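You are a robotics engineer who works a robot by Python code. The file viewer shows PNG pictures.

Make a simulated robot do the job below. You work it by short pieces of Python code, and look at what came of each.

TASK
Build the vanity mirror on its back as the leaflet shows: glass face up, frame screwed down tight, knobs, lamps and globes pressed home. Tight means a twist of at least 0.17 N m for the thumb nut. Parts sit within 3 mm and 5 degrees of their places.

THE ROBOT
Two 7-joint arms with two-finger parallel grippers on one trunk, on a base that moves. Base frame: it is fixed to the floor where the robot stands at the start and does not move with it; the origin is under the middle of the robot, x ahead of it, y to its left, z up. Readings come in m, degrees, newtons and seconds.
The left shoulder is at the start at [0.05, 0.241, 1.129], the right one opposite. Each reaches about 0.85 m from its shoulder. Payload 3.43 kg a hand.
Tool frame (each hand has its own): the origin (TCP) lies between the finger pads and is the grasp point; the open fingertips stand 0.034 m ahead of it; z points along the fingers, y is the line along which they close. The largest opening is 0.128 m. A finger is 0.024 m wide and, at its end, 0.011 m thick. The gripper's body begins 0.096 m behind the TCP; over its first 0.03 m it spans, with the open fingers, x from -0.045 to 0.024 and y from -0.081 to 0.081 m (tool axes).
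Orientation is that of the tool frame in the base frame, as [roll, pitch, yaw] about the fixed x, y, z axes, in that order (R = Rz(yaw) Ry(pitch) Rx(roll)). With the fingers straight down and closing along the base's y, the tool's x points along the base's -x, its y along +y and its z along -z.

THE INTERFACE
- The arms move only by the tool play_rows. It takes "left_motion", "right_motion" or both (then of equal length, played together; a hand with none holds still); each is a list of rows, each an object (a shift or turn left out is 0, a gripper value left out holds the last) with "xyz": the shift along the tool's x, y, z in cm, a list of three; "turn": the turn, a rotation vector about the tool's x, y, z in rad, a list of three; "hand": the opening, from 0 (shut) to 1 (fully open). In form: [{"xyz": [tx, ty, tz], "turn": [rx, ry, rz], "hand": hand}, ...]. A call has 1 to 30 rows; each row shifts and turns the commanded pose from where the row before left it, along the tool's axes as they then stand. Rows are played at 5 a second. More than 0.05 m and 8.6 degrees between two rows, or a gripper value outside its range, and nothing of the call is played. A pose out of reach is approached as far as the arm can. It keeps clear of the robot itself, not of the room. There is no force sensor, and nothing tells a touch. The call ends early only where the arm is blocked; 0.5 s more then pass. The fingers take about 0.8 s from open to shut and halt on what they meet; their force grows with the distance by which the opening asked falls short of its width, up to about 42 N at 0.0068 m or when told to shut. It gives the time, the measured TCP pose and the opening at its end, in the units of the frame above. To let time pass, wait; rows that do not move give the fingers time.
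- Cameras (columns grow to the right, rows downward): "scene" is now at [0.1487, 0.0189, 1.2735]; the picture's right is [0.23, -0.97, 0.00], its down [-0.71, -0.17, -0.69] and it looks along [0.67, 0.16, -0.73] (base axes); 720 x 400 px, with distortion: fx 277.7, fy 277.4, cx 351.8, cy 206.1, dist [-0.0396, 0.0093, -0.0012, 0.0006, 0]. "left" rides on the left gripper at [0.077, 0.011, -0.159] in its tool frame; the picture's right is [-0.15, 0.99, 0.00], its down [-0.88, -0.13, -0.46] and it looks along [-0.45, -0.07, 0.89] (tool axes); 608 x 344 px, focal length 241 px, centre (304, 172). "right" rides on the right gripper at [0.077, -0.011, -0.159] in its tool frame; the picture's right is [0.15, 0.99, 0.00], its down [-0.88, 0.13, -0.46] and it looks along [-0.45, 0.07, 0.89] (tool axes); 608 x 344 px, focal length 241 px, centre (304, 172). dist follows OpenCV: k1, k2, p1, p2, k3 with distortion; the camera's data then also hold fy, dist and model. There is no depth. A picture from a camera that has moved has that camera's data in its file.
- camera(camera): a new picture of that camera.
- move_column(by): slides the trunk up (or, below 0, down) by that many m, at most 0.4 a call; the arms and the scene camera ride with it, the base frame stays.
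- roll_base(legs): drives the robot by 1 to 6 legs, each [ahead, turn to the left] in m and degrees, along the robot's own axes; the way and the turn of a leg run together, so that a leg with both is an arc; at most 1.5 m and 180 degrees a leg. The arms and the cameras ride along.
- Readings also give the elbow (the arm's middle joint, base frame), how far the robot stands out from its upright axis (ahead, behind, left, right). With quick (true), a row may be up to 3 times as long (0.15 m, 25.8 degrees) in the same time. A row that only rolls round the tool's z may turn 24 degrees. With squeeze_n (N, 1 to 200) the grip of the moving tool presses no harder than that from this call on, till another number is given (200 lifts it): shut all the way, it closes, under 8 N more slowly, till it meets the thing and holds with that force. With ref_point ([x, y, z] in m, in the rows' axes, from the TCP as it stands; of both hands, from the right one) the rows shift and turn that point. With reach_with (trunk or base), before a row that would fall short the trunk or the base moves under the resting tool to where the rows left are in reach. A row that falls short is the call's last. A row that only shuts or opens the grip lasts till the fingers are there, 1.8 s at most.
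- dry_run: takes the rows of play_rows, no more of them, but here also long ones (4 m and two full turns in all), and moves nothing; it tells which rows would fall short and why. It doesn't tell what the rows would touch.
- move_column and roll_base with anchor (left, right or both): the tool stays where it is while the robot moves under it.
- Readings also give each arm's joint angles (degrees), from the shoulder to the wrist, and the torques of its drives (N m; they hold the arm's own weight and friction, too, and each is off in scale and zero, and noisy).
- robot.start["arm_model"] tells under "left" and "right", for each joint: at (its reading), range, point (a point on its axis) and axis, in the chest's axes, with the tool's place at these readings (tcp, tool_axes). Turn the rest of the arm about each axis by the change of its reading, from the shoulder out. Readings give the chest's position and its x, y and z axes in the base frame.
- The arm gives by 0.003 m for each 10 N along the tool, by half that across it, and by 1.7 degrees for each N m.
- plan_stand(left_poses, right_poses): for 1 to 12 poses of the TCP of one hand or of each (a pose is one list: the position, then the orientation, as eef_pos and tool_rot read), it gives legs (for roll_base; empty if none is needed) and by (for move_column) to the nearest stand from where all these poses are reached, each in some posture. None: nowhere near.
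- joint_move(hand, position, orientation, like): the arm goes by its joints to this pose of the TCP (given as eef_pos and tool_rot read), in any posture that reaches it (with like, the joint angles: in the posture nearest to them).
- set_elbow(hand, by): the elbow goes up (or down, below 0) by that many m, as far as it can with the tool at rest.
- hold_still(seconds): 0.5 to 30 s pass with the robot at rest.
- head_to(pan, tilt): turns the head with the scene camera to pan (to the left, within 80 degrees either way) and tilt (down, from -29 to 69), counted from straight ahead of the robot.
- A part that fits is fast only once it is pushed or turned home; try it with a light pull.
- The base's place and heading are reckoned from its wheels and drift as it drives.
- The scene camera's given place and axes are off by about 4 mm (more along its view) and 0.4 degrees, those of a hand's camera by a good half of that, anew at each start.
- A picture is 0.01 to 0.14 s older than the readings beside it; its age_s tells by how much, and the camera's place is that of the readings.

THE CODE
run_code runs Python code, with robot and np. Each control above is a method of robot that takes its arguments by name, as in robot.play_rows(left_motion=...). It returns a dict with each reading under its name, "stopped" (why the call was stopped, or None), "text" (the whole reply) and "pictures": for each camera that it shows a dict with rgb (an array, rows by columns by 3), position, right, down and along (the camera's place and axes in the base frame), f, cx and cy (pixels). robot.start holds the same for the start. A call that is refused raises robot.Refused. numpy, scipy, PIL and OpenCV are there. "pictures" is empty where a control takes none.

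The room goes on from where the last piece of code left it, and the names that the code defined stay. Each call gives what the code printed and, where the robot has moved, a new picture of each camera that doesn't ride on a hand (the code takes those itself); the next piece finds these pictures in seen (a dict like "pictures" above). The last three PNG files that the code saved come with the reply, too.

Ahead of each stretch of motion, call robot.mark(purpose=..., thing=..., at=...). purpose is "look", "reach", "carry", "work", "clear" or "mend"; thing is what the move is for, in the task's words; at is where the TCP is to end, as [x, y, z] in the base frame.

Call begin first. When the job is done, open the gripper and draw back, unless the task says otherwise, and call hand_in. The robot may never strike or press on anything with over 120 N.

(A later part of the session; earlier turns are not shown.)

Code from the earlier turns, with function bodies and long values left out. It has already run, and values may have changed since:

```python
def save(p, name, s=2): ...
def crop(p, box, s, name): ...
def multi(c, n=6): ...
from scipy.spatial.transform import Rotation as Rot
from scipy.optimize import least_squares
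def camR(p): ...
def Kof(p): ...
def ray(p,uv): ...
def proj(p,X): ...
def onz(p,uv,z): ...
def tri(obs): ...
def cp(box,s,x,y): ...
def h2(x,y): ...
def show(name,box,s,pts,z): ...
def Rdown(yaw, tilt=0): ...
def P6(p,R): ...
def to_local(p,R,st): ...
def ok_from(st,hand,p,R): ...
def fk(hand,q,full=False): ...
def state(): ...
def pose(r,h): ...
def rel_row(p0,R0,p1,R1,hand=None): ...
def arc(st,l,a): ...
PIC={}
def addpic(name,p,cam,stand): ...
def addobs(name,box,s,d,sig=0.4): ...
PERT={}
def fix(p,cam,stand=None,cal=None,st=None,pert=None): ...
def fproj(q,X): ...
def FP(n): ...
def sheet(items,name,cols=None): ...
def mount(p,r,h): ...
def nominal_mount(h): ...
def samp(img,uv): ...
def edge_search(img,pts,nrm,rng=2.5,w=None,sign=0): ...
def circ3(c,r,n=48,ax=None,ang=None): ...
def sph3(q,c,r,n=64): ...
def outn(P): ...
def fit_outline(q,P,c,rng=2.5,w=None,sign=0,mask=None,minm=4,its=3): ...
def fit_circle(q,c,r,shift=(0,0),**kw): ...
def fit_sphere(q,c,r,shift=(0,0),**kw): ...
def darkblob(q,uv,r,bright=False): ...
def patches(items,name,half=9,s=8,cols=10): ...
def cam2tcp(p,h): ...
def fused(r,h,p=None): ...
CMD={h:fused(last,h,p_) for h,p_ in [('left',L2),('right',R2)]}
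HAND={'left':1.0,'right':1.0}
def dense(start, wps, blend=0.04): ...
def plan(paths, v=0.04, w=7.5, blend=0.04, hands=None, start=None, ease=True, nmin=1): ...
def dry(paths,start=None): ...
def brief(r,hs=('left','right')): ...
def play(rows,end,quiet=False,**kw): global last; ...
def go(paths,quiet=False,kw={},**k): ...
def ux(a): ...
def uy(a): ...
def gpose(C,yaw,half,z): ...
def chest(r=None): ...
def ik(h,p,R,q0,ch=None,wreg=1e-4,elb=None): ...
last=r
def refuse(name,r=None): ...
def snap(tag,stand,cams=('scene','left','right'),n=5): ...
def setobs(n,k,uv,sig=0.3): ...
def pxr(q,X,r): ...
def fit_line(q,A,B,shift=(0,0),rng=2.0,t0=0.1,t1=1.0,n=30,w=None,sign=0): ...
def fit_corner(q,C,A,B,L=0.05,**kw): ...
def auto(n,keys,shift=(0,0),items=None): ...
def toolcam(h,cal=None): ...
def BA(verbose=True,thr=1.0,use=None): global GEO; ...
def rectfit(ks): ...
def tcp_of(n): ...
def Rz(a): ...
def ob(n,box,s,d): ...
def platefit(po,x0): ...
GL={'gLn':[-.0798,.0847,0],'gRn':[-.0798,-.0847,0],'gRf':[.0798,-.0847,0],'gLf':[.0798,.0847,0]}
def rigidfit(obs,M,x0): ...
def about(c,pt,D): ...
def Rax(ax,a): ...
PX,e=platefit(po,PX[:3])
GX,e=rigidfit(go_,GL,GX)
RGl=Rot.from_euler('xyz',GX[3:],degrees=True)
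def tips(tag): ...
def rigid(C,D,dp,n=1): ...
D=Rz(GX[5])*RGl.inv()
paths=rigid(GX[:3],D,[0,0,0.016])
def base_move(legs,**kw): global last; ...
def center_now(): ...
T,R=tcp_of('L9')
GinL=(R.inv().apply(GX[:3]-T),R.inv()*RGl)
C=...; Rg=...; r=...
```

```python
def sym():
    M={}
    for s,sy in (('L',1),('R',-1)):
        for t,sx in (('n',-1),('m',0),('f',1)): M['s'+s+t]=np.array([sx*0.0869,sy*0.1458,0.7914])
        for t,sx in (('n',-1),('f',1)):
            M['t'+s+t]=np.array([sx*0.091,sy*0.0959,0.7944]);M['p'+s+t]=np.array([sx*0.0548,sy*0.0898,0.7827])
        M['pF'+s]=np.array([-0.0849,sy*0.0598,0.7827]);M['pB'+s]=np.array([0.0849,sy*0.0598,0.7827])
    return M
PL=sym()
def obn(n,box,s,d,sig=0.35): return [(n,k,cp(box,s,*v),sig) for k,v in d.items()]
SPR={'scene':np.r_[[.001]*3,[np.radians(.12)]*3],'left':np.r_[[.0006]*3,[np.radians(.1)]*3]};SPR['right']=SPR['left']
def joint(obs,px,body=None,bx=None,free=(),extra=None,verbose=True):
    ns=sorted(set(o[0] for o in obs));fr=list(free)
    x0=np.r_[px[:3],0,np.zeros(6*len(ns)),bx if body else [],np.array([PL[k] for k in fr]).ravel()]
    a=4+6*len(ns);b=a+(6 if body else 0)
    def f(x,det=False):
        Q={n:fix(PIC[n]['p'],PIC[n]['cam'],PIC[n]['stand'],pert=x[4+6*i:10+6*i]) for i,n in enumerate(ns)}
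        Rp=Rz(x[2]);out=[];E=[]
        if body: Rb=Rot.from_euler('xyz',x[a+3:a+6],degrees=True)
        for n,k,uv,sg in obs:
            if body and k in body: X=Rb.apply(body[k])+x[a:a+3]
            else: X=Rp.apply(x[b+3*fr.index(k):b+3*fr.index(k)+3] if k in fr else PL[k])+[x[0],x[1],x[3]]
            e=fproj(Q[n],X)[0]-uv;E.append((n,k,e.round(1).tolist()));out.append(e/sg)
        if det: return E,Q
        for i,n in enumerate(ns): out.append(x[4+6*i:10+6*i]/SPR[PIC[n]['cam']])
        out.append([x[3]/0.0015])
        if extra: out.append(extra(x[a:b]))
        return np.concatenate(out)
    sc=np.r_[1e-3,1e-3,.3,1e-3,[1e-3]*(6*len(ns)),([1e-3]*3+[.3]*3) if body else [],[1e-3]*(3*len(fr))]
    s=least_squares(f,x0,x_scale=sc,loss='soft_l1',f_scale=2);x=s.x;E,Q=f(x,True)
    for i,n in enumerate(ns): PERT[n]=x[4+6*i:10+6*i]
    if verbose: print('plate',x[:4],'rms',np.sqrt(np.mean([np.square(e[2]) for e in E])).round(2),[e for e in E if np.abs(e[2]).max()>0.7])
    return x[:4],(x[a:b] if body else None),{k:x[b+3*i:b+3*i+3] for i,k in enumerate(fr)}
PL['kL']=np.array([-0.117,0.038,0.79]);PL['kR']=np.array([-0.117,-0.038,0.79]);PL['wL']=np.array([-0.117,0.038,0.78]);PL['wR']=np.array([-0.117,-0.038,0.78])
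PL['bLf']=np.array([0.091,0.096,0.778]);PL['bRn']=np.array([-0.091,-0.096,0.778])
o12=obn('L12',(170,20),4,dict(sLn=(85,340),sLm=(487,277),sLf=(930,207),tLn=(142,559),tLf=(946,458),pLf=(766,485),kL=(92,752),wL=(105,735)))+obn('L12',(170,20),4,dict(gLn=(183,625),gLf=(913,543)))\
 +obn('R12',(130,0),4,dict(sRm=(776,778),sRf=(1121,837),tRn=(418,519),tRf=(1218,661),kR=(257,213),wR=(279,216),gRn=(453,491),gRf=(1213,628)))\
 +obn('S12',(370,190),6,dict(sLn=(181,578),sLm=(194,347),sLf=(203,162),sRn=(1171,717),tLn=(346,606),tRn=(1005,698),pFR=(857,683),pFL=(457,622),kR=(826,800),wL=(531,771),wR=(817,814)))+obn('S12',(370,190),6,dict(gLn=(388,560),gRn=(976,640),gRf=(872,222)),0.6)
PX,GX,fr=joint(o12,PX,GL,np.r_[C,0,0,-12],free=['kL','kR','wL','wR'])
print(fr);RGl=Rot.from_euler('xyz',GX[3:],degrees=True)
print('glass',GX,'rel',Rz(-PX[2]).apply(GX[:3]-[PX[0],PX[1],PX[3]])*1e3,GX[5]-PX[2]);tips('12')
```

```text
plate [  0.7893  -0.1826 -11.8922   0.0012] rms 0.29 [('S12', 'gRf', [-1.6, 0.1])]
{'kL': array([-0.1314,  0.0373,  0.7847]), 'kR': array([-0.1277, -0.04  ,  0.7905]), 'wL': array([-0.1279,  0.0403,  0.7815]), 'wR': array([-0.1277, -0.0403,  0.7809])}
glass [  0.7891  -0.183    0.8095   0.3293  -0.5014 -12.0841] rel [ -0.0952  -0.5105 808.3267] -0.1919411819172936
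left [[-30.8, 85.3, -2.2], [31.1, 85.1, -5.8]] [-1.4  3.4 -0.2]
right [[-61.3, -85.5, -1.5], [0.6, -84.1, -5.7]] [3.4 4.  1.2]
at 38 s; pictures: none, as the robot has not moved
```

```python
e_,n_=ux(PX[2]),uy(PX[2])
D=Rz(PX[2])*RGl.inv()
p=rigid(GX[:3],D,np.r_[PX[:2]-GX[:2],-0.018],1)
p['right']=[about(p['right'][0],np.array([0.012,0.034,0.031]),Rax(e_,-2.5)*Rax(n_,-3.0))]
p['left']=[about(p['left'][0],np.array([-0.012,0,0.031]),Rax(e_,0.8))]
robot.mark(purpose='carry',thing='glass',at=p['left'][0][0].tolist())
r=go(p,v=0.0025,w=0.6,blend=0)
snap('13',3)
crop(PIC['L13']['p'],(170,20,500,240),4,'b.png');crop(PIC['R13']['p'],(130,0,530,230),4,'c.png');crop(PIC['S13']['p'],(370,190,610,365),6,'a.png')
```

```text
t 40.7 stopped None chest z 1.1289
left [ 0.8104 -0.0867  0.8209] err mm [ 4.7  6.5 -1.7] deg [ 1.5 -0.3  0.3] open 0.0594 
   q [80.7, -1.4, -89.0, 59.7, 84.7, -87.0, -25.0] tau [15.1, -6.77, 9.05, 3.03, 1.19, 3.19, 0.08]
right [ 0.7398 -0.2709  0.8175] err mm [-1.2 -8.  -2.8] deg [-1.3  0.5 -1.1] open 0.0607 
   q [83.6, 46.2, -94.3, 93.8, -93.5, 81.5, -46.9] tau [13.36, -5.19, 8.35, 4.04, 2.71, -2.3, -0.26]
{"left joints allow a turn about the tool's z of": [140.0, -200.0], "right joints allow a turn about the tool's z of": [220.0, -120.0]}
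at 41 s; pictures: scene, b.png, c.png, a.png
```

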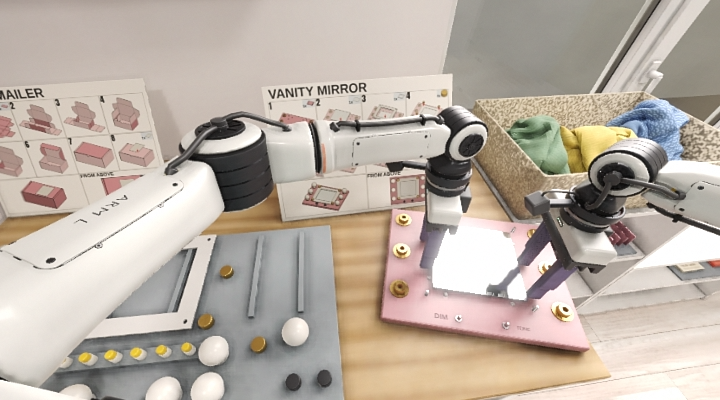

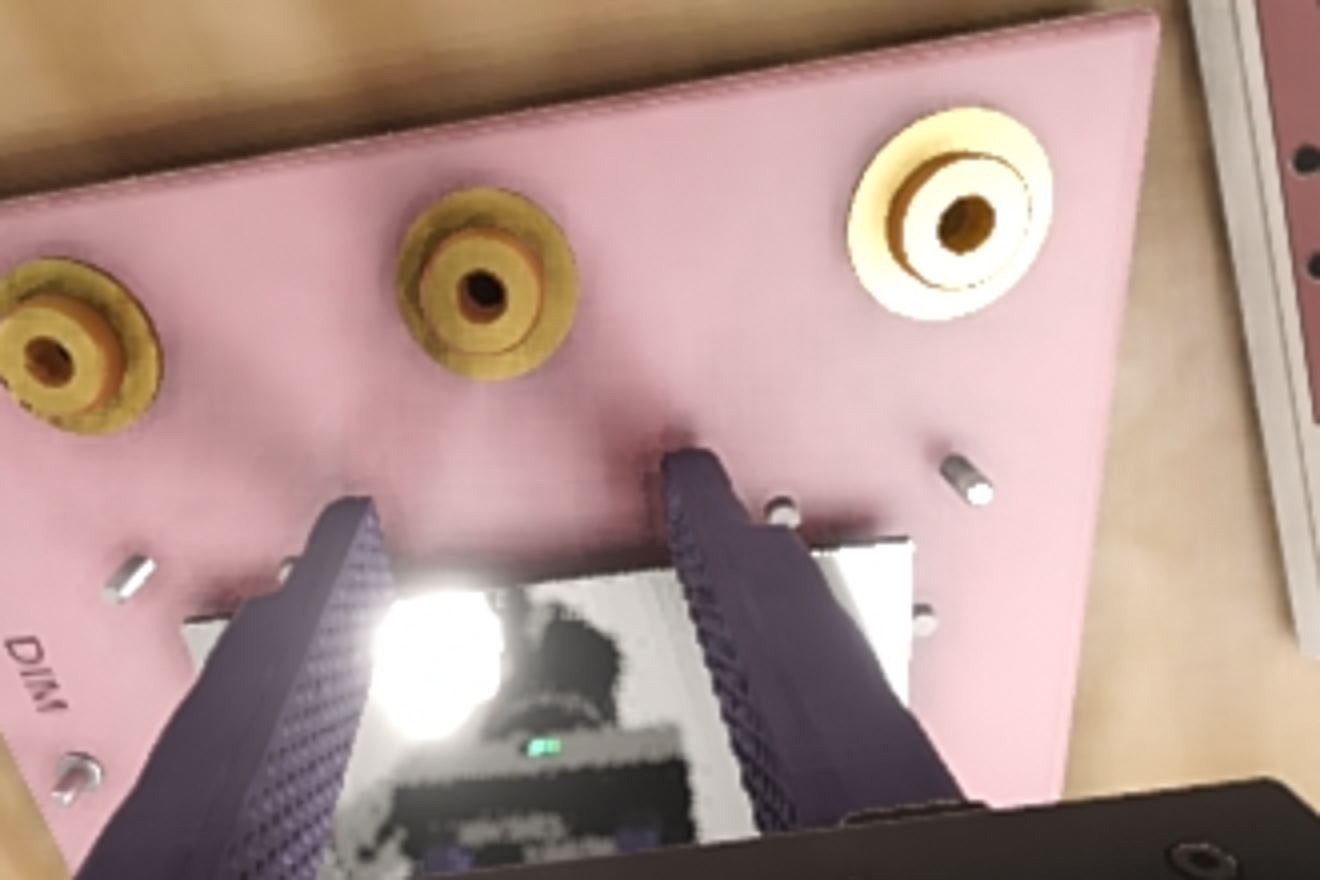

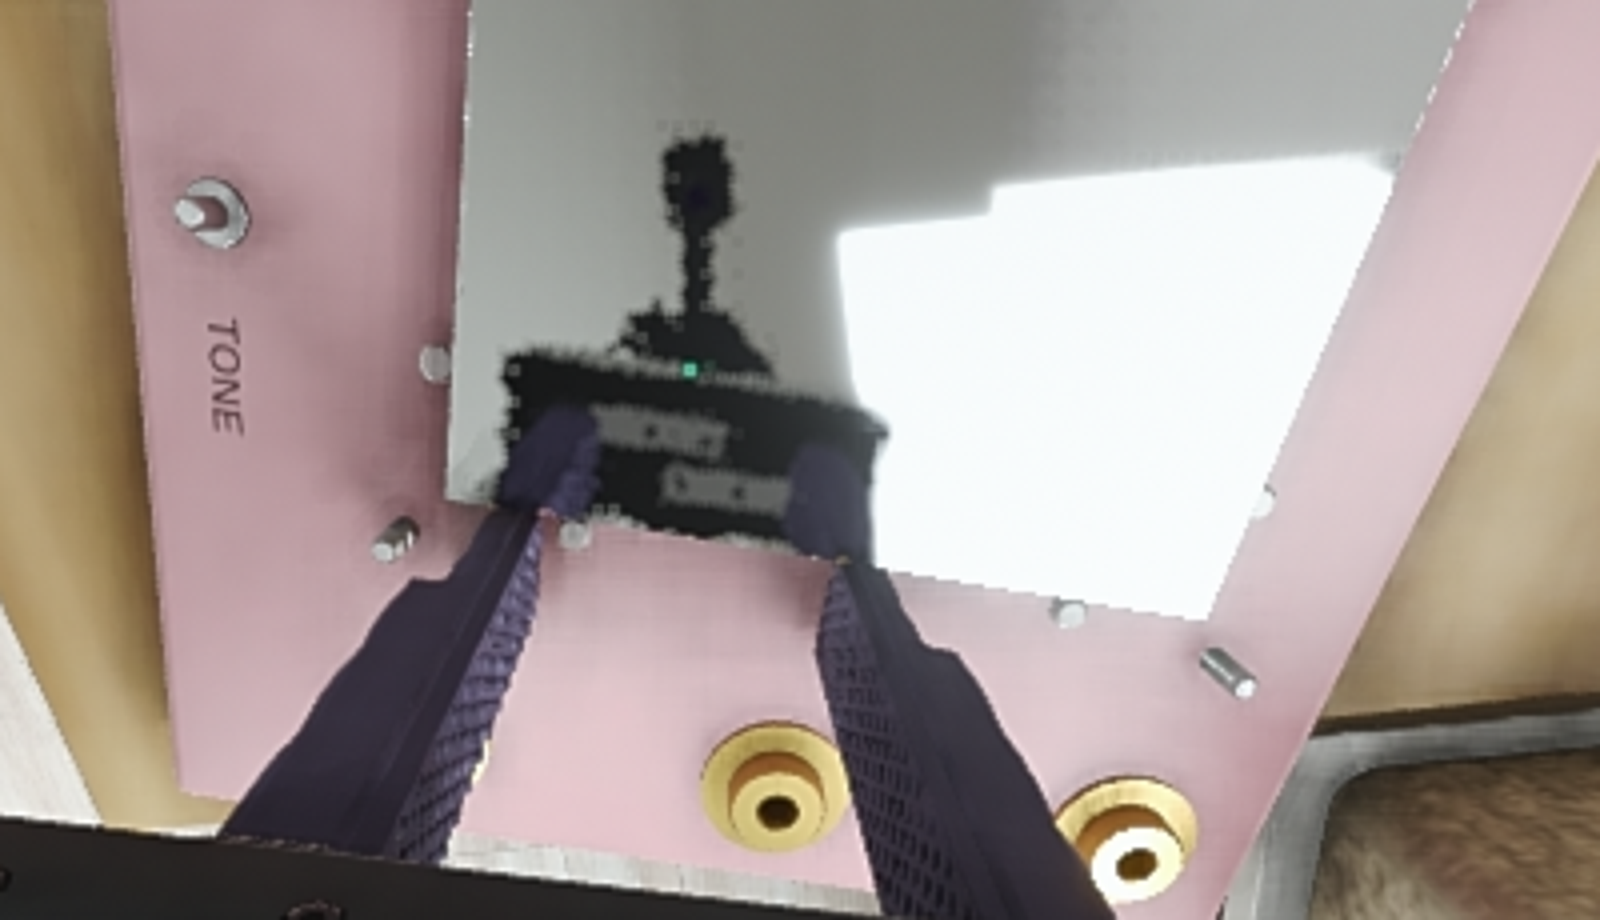

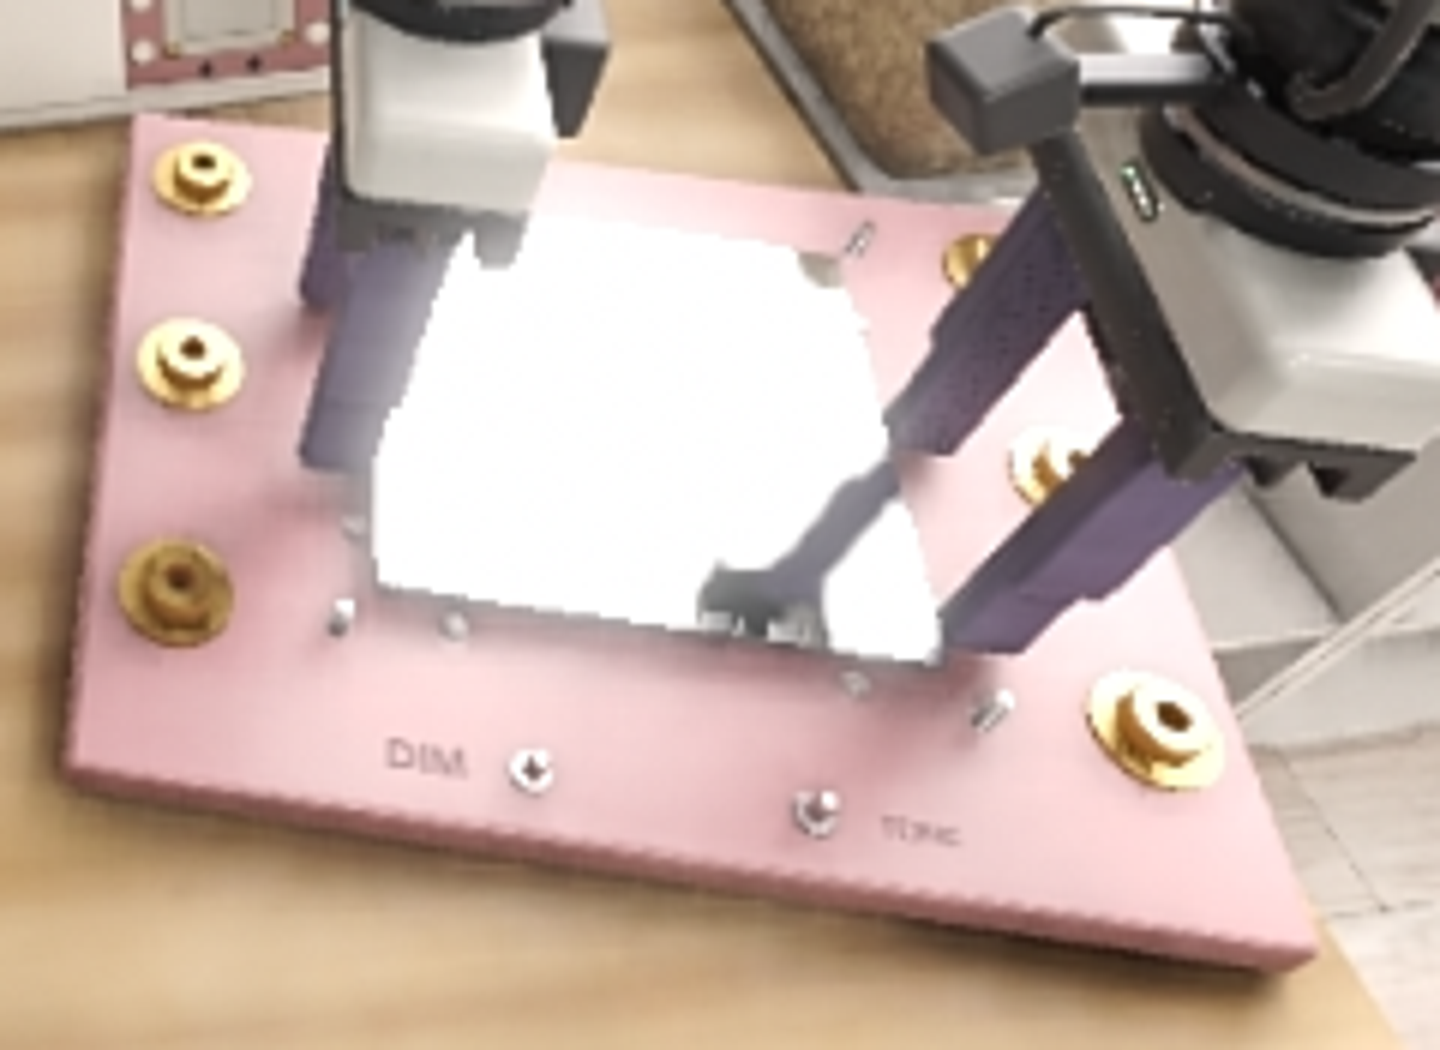

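```python
o13=obn('L13',(170,20),4,dict(sLn=(48,361),sLm=(482,297),sLf=(966,224),tLn=(118,592),tLf=(980,492),pBL=(924,622),wL=(79,777),gLn=(182,625),gLf=(913,543)))\
 +obn('R13',(130,0),4,dict(sRm=(776,813),sRf=(1136,864),tRn=(385,548),tRf=(1244,686),kR=(190,212),wR=(215,214),pFR=(435,363),pRn=(574,536),pRf=(1070,613),gRn=(444,498),gRf=(1207,621)))\
 +obn('S13',(370,190),6,dict(sLn=(181,578),sLm=(194,347),sLf=(203,162),sRn=(1171,717),tLn=(346,606),tRn=(1005,698),tRf=(868,228),kR=(826,800),wL=(531,771),wR=(817,814)))+obn('S13',(370,190),6,dict(gLn=(375,584),gRn=(942,665)),0.6)
PX,GX,fr=joint(o13+[o for o in o12 if o[1][0]!='g'],PX,GL,GX,free=['kR','wL','wR'])
print(fr);RGl=Rot.from_euler('xyz',GX[3:],degrees=True)
print('glass',GX,'rel',Rz(-PX[2]).apply(GX[:3]-[PX[0],PX[1],PX[3]])*1e3,GX[5]-PX[2]);tips('13')
# stud feet give the plate top
for n,box,k,xy in [('L13',(170,20),'tLf',(952,468)),('R13',(130,0),'tRf',(1211,658)),('L13',(170,20),'tLn',(143,566))]:
    q=FP(n);W=Rz(PX[2]).apply(PL[k])+[PX[0],PX[1],0];zs=np.linspace(0.77,0.79,201);d=np.linalg.norm(fproj(q,np.c_[np.tile(W[:2],(201,1)),zs])-cp(box,4,*xy),axis=1);print(k,zs[d.argmin()],d.min())
```

```text
plate [  0.7888  -0.1824 -11.8747   0.0005] rms 0.97 [('L13', 'tLn', [-0.9, 0.5]), ('R13', 'pRn', [-0.3, -0.8]), ('S13', 'gRn', [1.0, 0.2]), ('L12', 'kL', [9.9, 0.8])]
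{'kR': array([-0.1276, -0.04  ,  0.7904]), 'wL': array([-0.1279,  0.04  ,  0.782 ]), 'wR': array([-0.1277, -0.0403,  0.7809])}
glass [  0.7885  -0.1818   0.7919   0.3508  -0.1998 -11.8537] rel [ -0.4508   0.5359 791.3846] 0.02099683494479443
left [[-30.7, 84.9, -2.8], [31.2, 84.6, -6.6]] [-1.1  3.6 -0.2]
right [[-60.7, -85.4, -5.3], [1.3, -84.5, -6.7]] [0.6 1.3 0.8]
tLf 0.7801 1.0115340893817182
tRf 0.7798 0.11742143639626916
tLn 0.7803 0.37752877749752584
at 41 s; pictures: none, as the robot has not moved
```

```python
p=rigid(GX[:3],Rz(0),np.r_[PX[:2]-GX[:2],-0.0052],1)
for h,d,s_ in [('left',np.array([0.003,0.0068,0]),1),('right',np.array([-0.0015,-0.0080,0]),-1)]:
    a=p[h][0];b=about((a[0]+d,a[1]),np.array([0,0,0.0]),Rax(e_,1.2*s_));p[h]+=[b,(b[0]+s_*0.004*n_+[0,0,0.001],b[1])]
robot.mark(purpose='carry',thing='glass',at=p['left'][-1][0].tolist())
r=go(p,v=[0.0015,0.0015,0.002],w=0.6,blend=0)
snap('14',3)
crop(PIC['L14']['p'],(170,20,500,240),4,'b.png');crop(PIC['R14']['p'],(130,0,530,230),4,'c.png');crop(PIC['S14']['p'],(370,190,610,365),6,'a.png')
```

```text
t 43.4 stopped None chest z 1.1289
left [ 0.8128 -0.0829  0.8193] err mm [2.9 0.2 0.9] deg [ 0.1 -0.3  0.2] open 0.0594 
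   q [80.3, -0.5, -88.9, 60.5, 84.3, -86.8, -25.2] tau [13.87, -0.67, 5.49, 0.77, -0.02, -0.02, -0.01]
right [ 0.7409 -0.2748  0.8165] err mm [1.9 0.6 0.4] deg [ 0.  -0.   0.2] open 0.0607 
   q [83.3, 46.8, -94.3, 93.5, -93.6, 81.0, -49.2] tau [12.92, 0.4, 5.89, 0.03, 0.13, -0.06, 0.13]
{"left joints allow a turn about the tool's z of": [140.0, -200.0], "right joints allow a turn about the tool's z of": [220.0, -120.0]}
at 43 s; pictures: scene, b.png, c.png, a.png
```

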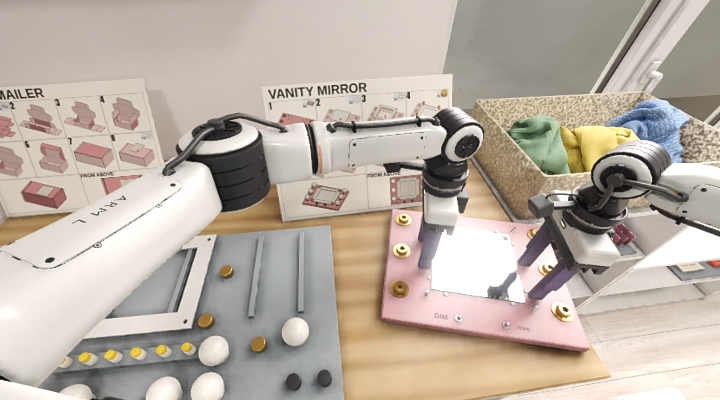

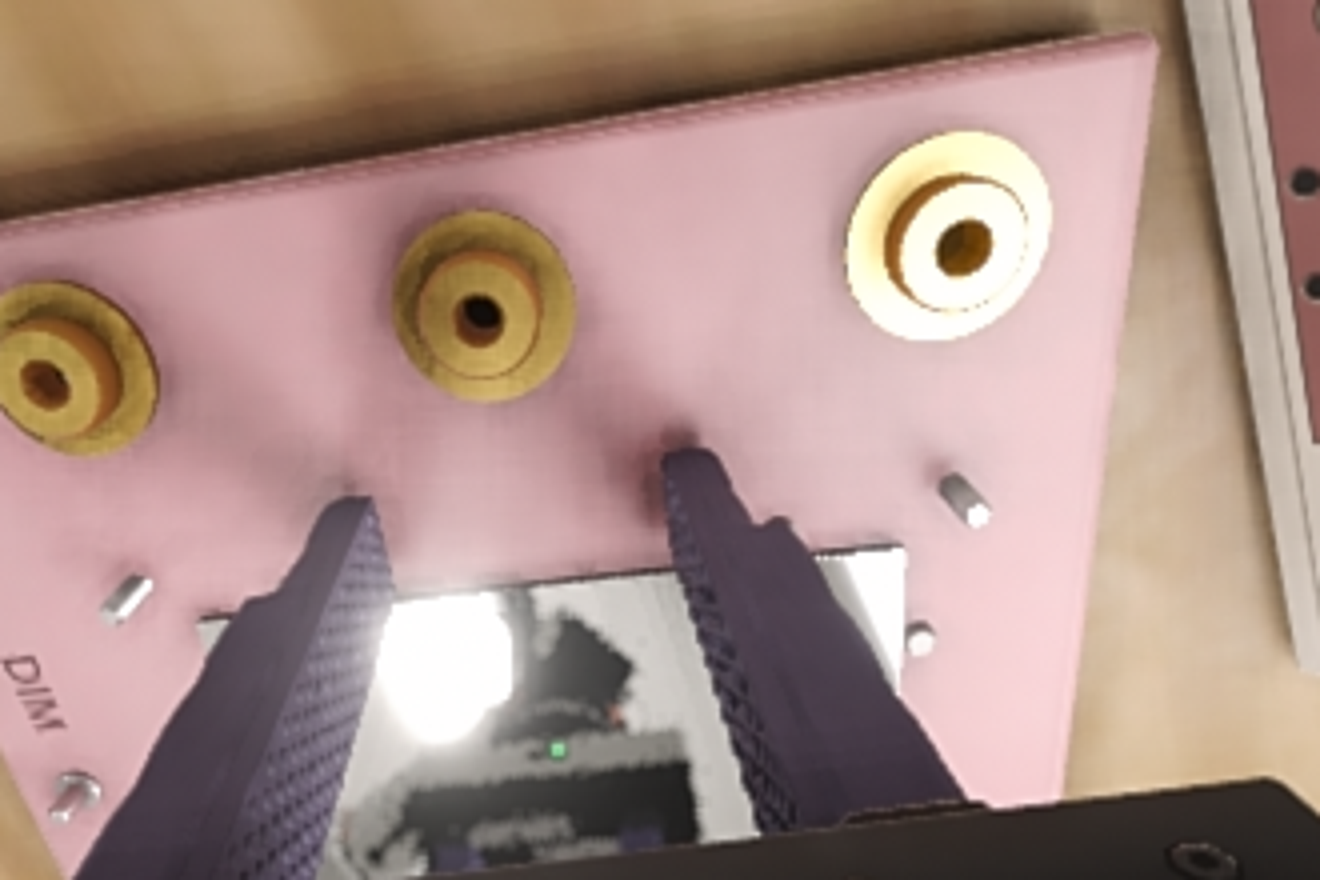

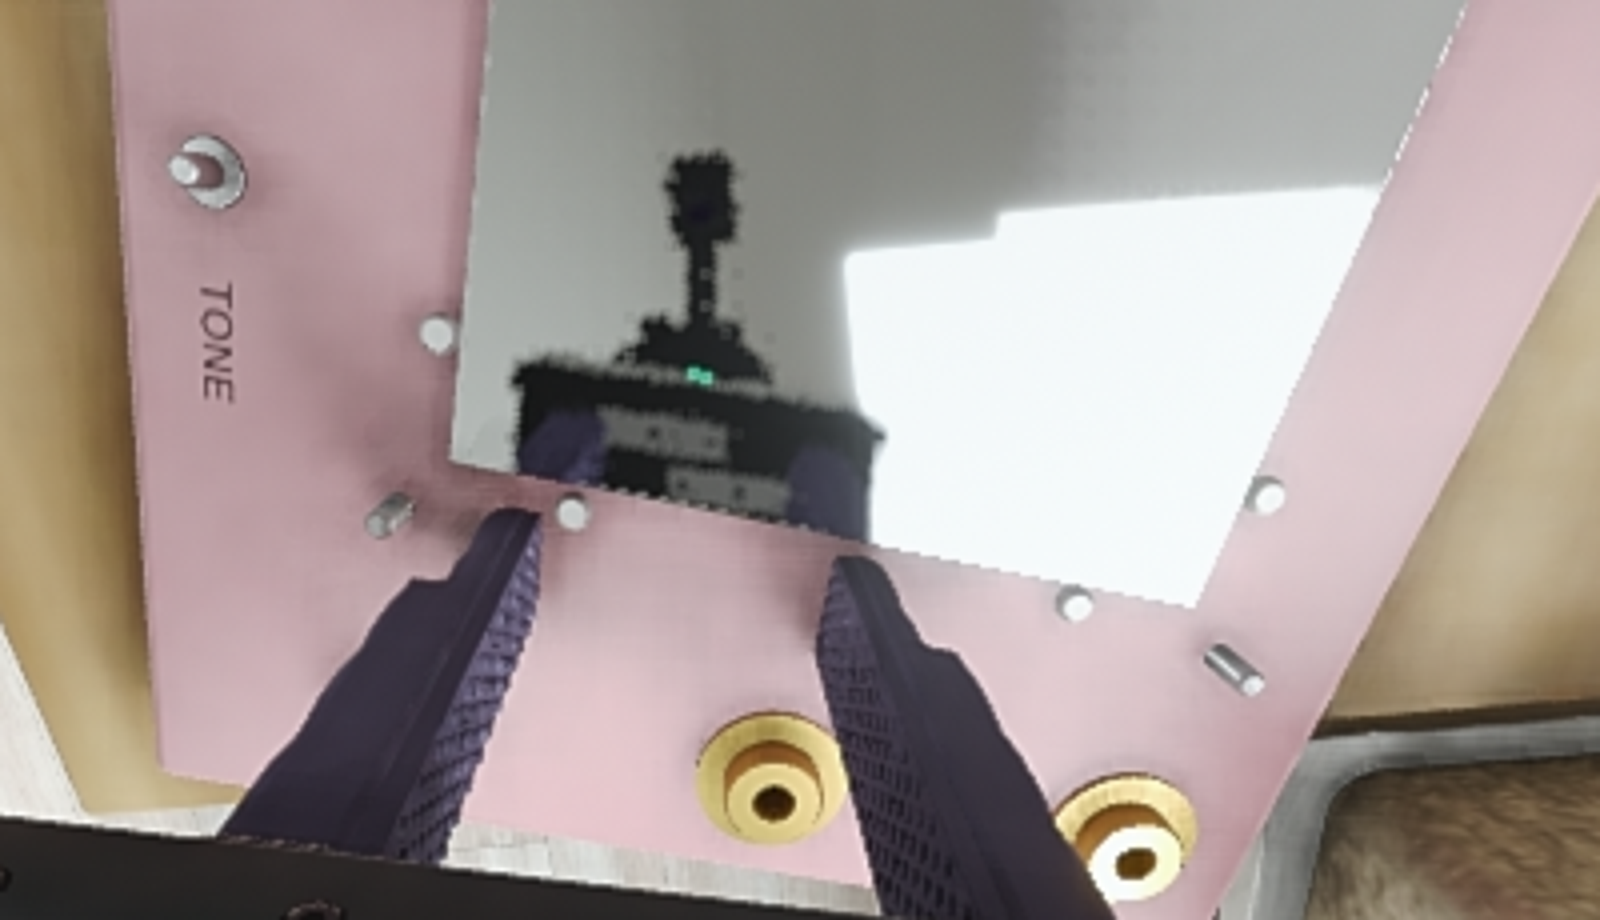

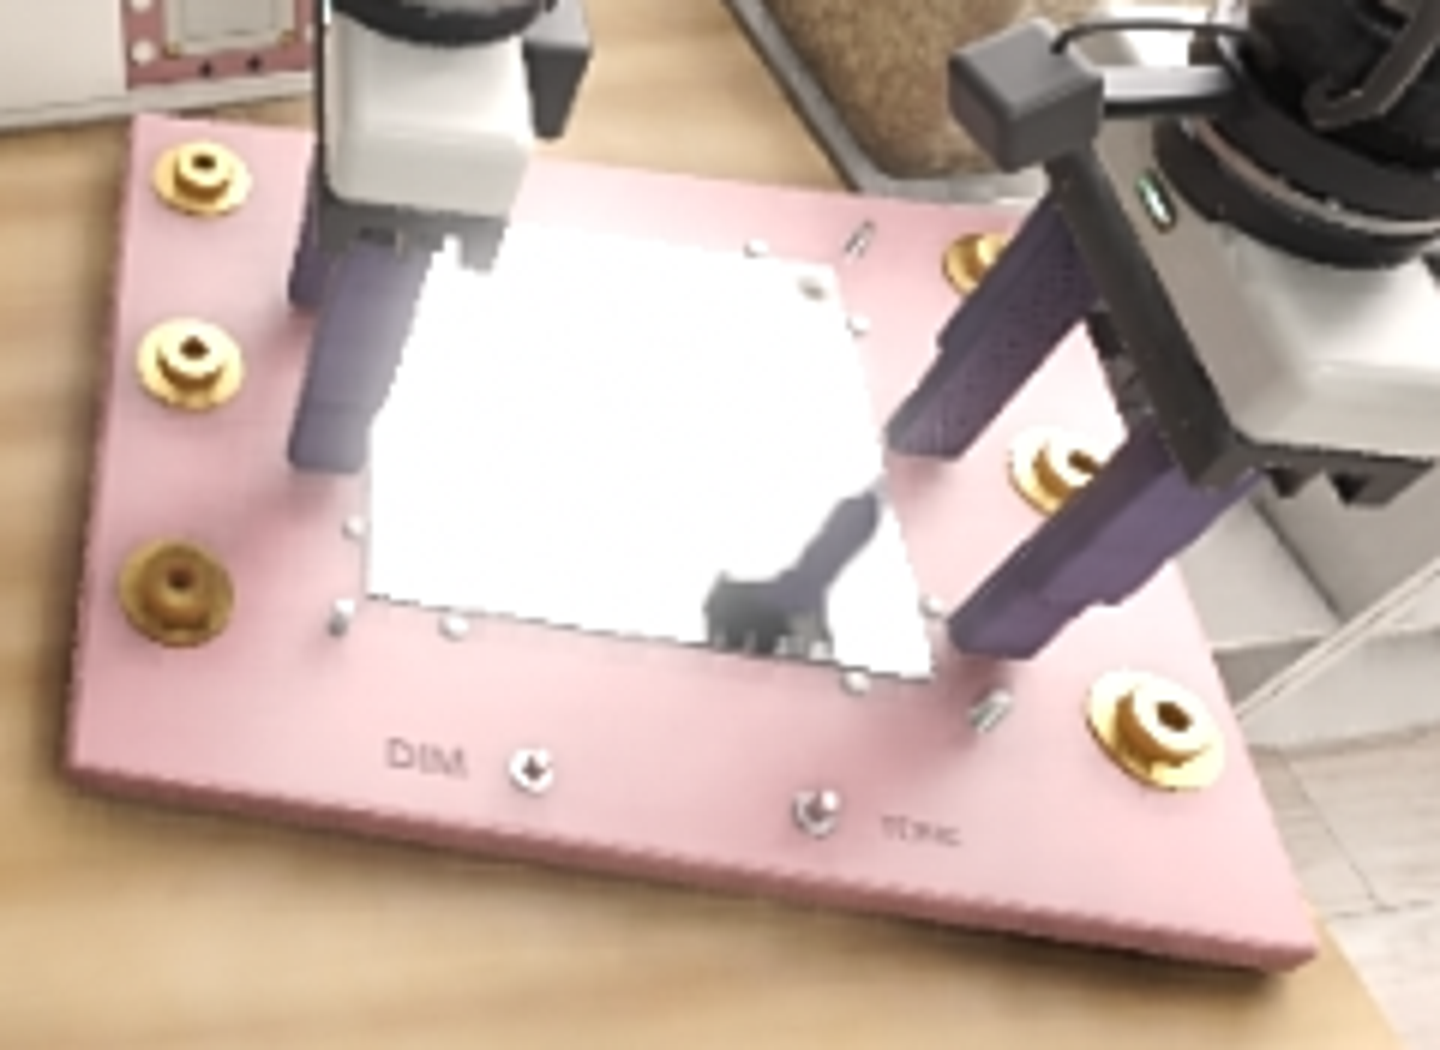

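```python
PL['kR']=np.array([-0.1277,-0.040,0.7904]);PL['kL']=np.array([-0.1277,0.040,0.7904]);PL['wR']=np.array([-0.1277,-0.040,0.7811]);PL['wL']=np.array([-0.1277,0.040,0.7811])
o14=obn('L14',(170,20),4,dict(sLn=(45,384),sLm=(479,321),sLf=(964,248),tLf=(978,514),pBL=(921,639),wL=(76,796),gLn=(196,624),gLf=(905,550)))\
 +obn('R14',(130,0),4,dict(sRm=(773,802),sRf=(1135,863),tRn=(379,524),tRf=(1253,684),kR=(184,168),wR=(214,172),pFR=(436,334),pRn=(572,513),pRf=(1076,606),pBR=(1269,497),gRn=(449,461),gRf=(1194,608)))\
 +obn('S14',(370,190),6,dict(sLn=(181,578),sLm=(194,347),sLf=(203,162),sRn=(1171,717),tLn=(346,606),tRn=(1005,698),tRf=(868,228),kR=(826,800),wL=(531,771),wR=(817,814)))+obn('S14',(370,190),6,dict(gLn=(366,594),gRn=(934,678),gRf=(832,266)),0.6)
PX,GX,fr=joint(o14,PX,GL,GX)
print('glass',GX,'rel',Rz(-PX[2]).apply(GX[:3]-[PX[0],PX[1],PX[3]])*1e3,GX[5]-PX[2])
q=FP('L14')
def PW(k,px=None):
    px=PX if px is None else px;return Rz(px[2]).apply(PL[k] if isinstance(k,str) else k)+[px[0],px[1],px[3]]
for k in ['sLm','sLf']:
    for r_,dz in [(0.011,0),(0.0045,0),(0.018,-0.01)]:
        f=fit_circle(q,PW(k)+[0,0,dz],r_,rng=2);print(k,r_*f['s'],f['off'],f['inl'])
for h in CMD: CMD[h]=tcp_of(h[0].upper()+'14')
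zs=PW('sLm')[2]-0.0075+0.034
tg={'left':(np.r_[PW('sLm')[:2],zs],Rdown(PX[2]-90)),'right':(np.r_[PW('sRm')[:2],zs],Rdown(PX[2]-90))}
paths={h:[(CMD[h][0]+[0,0,0.016],CMD[h][1]),(tg[h][0]+[0,0,0.016],tg[h][1]),tg[h]] for h in CMD}
print(dry(paths))
robot.mark(purpose='mend',thing='base plate of the mirror',at=tg['left'][0].tolist())
r=go(paths,v=[0.01,0.02,0.008],blend=0.006)
snap('15',3,('left','right'),3)
sheet([(PIC['L15']['p'],(200,100,420,240),5),(PIC['R15']['p'],(190,90,410,230),5)],'a.png',1)
```

```text
plate [  0.7895  -0.1821 -11.857    0.0006] rms 0.28 [('L14', 'pBL', [0.1, 1.1]), ('R14', 'wR', [-0.9, -0.1])]
glass [  0.7895  -0.1818   0.7839  -0.1798  -0.276  -12.4084] rel [ -0.0689   0.2688 783.2992] -0.5513903569550997
sLm 0.010930704467310037 [-0.5744 -0.6121] 0.5416666666666666
sLm 0.004771086672615417 [-0.0314  0.341 ] 0.9166666666666666
sLm 0.018115109978147425 [0.0615 0.0908] 0.8125
sLf 0.010493886784076378 [-0.5598  0.0729] 0.8125
sLf 0.004775468200277981 [-0.018   0.1462] 1.0
sLf 0.018179211068145126 [0.5078 0.3736] 1.0
every row is in reach
t 45.2 stopped None chest z 1.1292
left [ 0.8185 -0.0394  0.8184] err mm [-0.9 -0.  -0.1] deg [-0.1  0.4 -0. ] open 0.0594 
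   q [81.0, 8.7, -90.6, 73.4, 82.3, -85.6, -20.8] tau [13.95, -1.21, 6.16, 0.95, -0.08, -0.06, 0.02]
right [ 0.7582 -0.324   0.8179] err mm [-1.3  0.7 -0.6] deg [-0.1  0.2  0.2] open 0.0607 
   q [83.4, 47.2, -93.7, 85.1, -93.8, 81.3, -55.7] tau [13.84, 0.32, 5.94, 0.19, 0.05, -0.08, 0.13]
{"left joints allow a turn about the tool's z of": [150.0, -190.0], "right joints allow a turn about the tool's z of": [230.0, -110.0]}
at 45 s; pictures: scene, a.png
```

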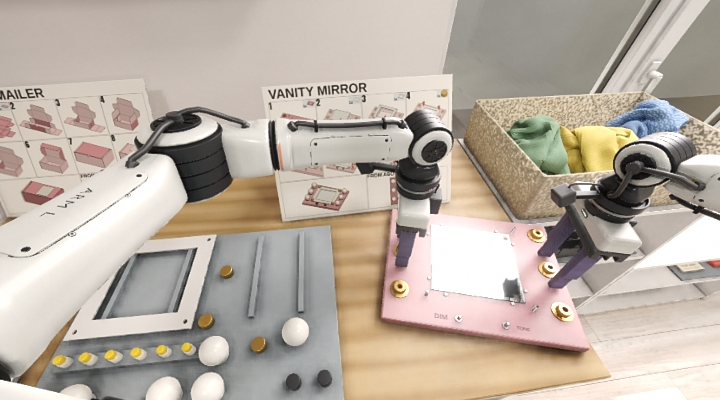

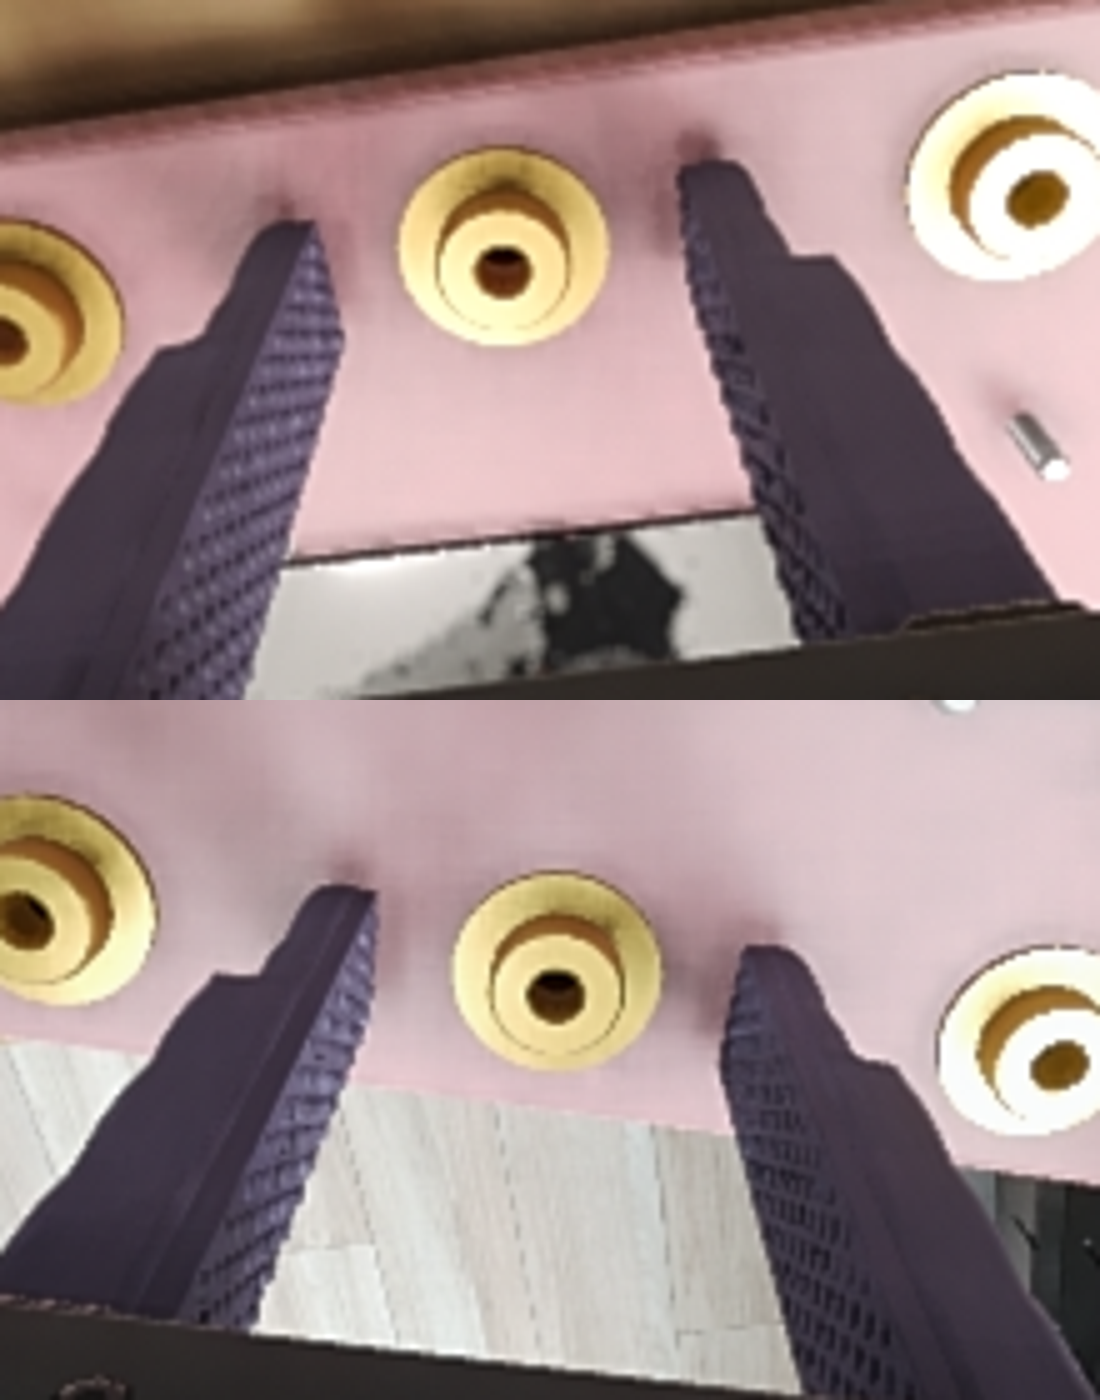

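```python
def grip(hs,val,sq=None,extra=0):
    global last
    kw={h+'_motion':[{'hand':float(val)}]+[{}]*extra for h in hs}
    if extra: kw={h+'_motion':[{'hand':float(val)}]+[{'xyz':[0,0,0]}]*extra for h in hs}
    if sq: kw['squeeze_n']=sq
    r=robot.play_rows(**kw);last=r
    for h in hs: HAND[h]=val
    return r
robot.mark(purpose='mend',thing='base plate of the mirror',at=[0.755,0.029,0.818])
r=grip(['left','right'],0.0,25);brief(r)
if min(r['left_opening'],r['right_opening'])>0.015:
    Cp=np.array([PX[0],PX[1],0.8])
    r=go(rigid(Cp,Rz(5.5-PX[2]),[0.768-PX[0],-0.116-PX[1],0],5),v=0.01,w=2,blend=0)
snap('16',3,n=4)
sheet([(PIC['L16']['p'],(170,100,450,240),5),(PIC['R16']['p'],(160,90,440,230),5)],'a.png',1)
```

```text
t 47.2 stopped None chest z 1.1292
left [ 0.8196 -0.0393  0.8187] err mm [0.2 0.1 0.2] deg [-0.1  0.4 -0. ] open 0.023 
   q [81.0, 8.7, -90.5, 73.5, 82.3, -85.7, -20.7] tau [13.59, -1.14, 5.76, 0.28, -0.11, -0.08, -0.05]
right [ 0.7585 -0.324   0.8179] err mm [-1.   0.7 -0.6] deg [-0.2 -0.1  0.1] open 0.0229 
   q [83.4, 47.2, -93.7, 85.2, -93.9, 81.2, -55.6] tau [13.39, 0.05, 5.73, -0.27, 0.17, 0.14, 0.07]
{"left joints allow a turn about the tool's z of": [150.0, -190.0], "right joints allow a turn about the tool's z of": [230.0, -110.0]}
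t 49.9 stopped None chest z 1.1299
left [0.7548 0.0288 0.8186] err mm [ 0.8 -0.3  0.1] deg [-0.2 -0.  -0. ] open 0.0001 
   q [79.7, 22.7, -91.4, 101.1, 79.6, -86.4, 10.3] tau [12.14, -0.95, 6.34, 0.7, 0.04, -0.06, -0.06]
right [ 0.7827 -0.2596  0.8185] err mm [0.7 1.5 0. ] deg [-0.4  0.1 -0.2] open 0.0 
   q [83.4, 38.6, -93.6, 84.4, -94.6, 82.0, -65.0] tau [14.3, -0.08, 5.88, 0.21, 0.02, -0.09, 0.16]
{"left joints allow a turn about the tool's z of": [180.0, -170.0], "right joints allow a turn about the tool's z of": [240.0, -100.0]}
at 50 s; pictures: scene, a.png
```

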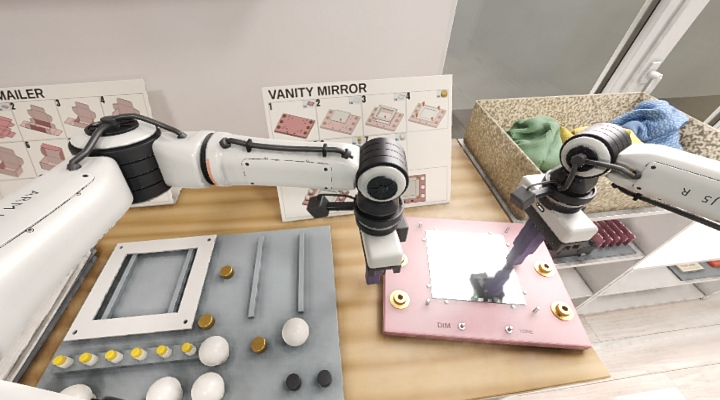

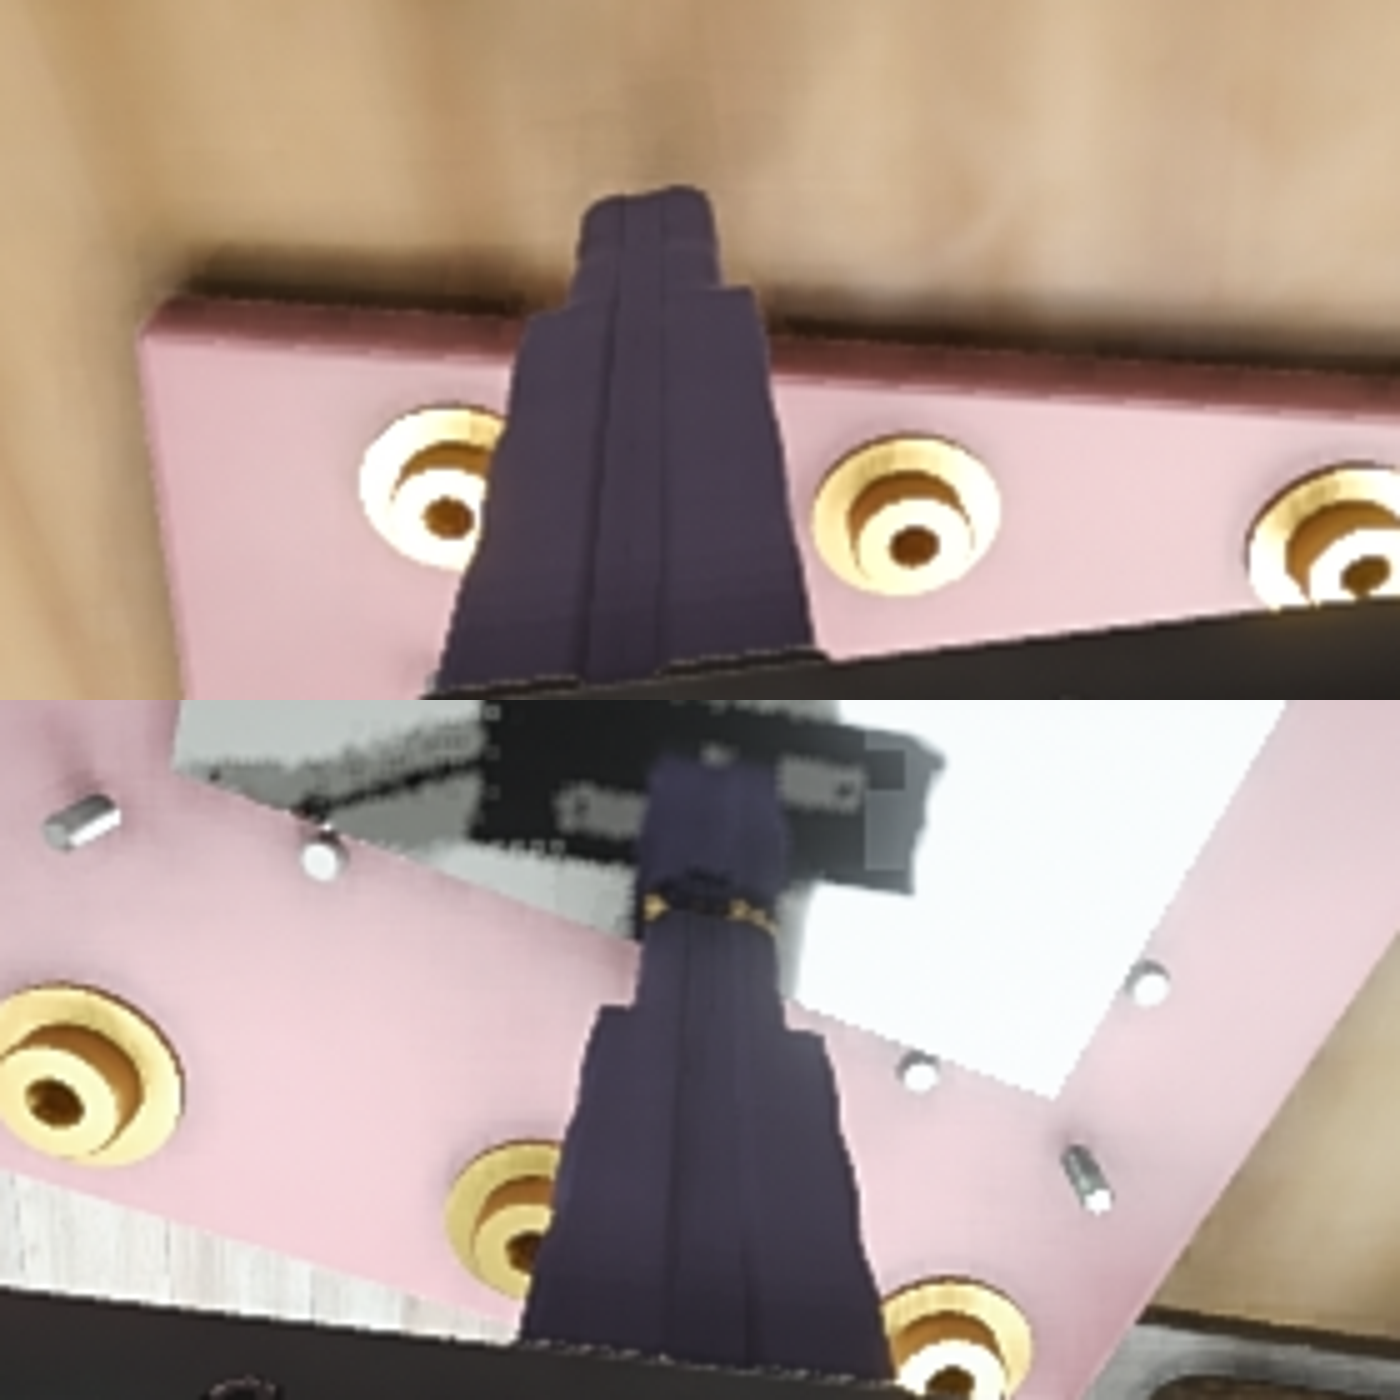

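```python
crop(PIC['S16']['p'],(370,200,620,390),6,'a.png');save(PIC['R16']['p'],'c.png',2);save(PIC['L16']['p'],'b.png',2)
o16=obn('L16',(170,100),5,dict(sLn=(449,517),sLm=(914,546),sLf=(1366,576)))+obn('R16',(160,90),5,dict(sRn=(56,1103-700),tRn=(59,836-700),tRf=(1099,1199-700),pRn=(321,860-700),pRf=(918,1074-700),pBR=(1150,985-700),gRn=(172,770-700),gRf=(1055,1098-700)))
PXold=PX.copy()
PX,_,_=joint([o for o in o16 if o[1][0]!='g'],[0.775,-0.18,-8])
q=FP('R16')
for o in o16:
    if o[1][0]=='g': print(o[1],Rz(-PX[2]).apply(onz(q,o[2],0.7839)-[PX[0],PX[1],0])*1e3)
A_=np.eye(2)-Rz(PX[2]-PXold[2]).as_matrix()[:2,:2];print('pivot',np.linalg.solve(A_,PX[:2]-Rz(PX[2]-PXold[2]).as_matrix()[:2,:2]@PXold[:2]))
```

```text
plate [ 0.7816 -0.1742 -7.3031  0.    ] rms 0.21 []
gRn [-79.8458 -83.3749 783.9   ]
gRf [ 79.2875 -84.6831 783.9   ]
pivot [ 0.6861 -0.277 ]
at 50 s; pictures: a.png, c.png, b.png
```

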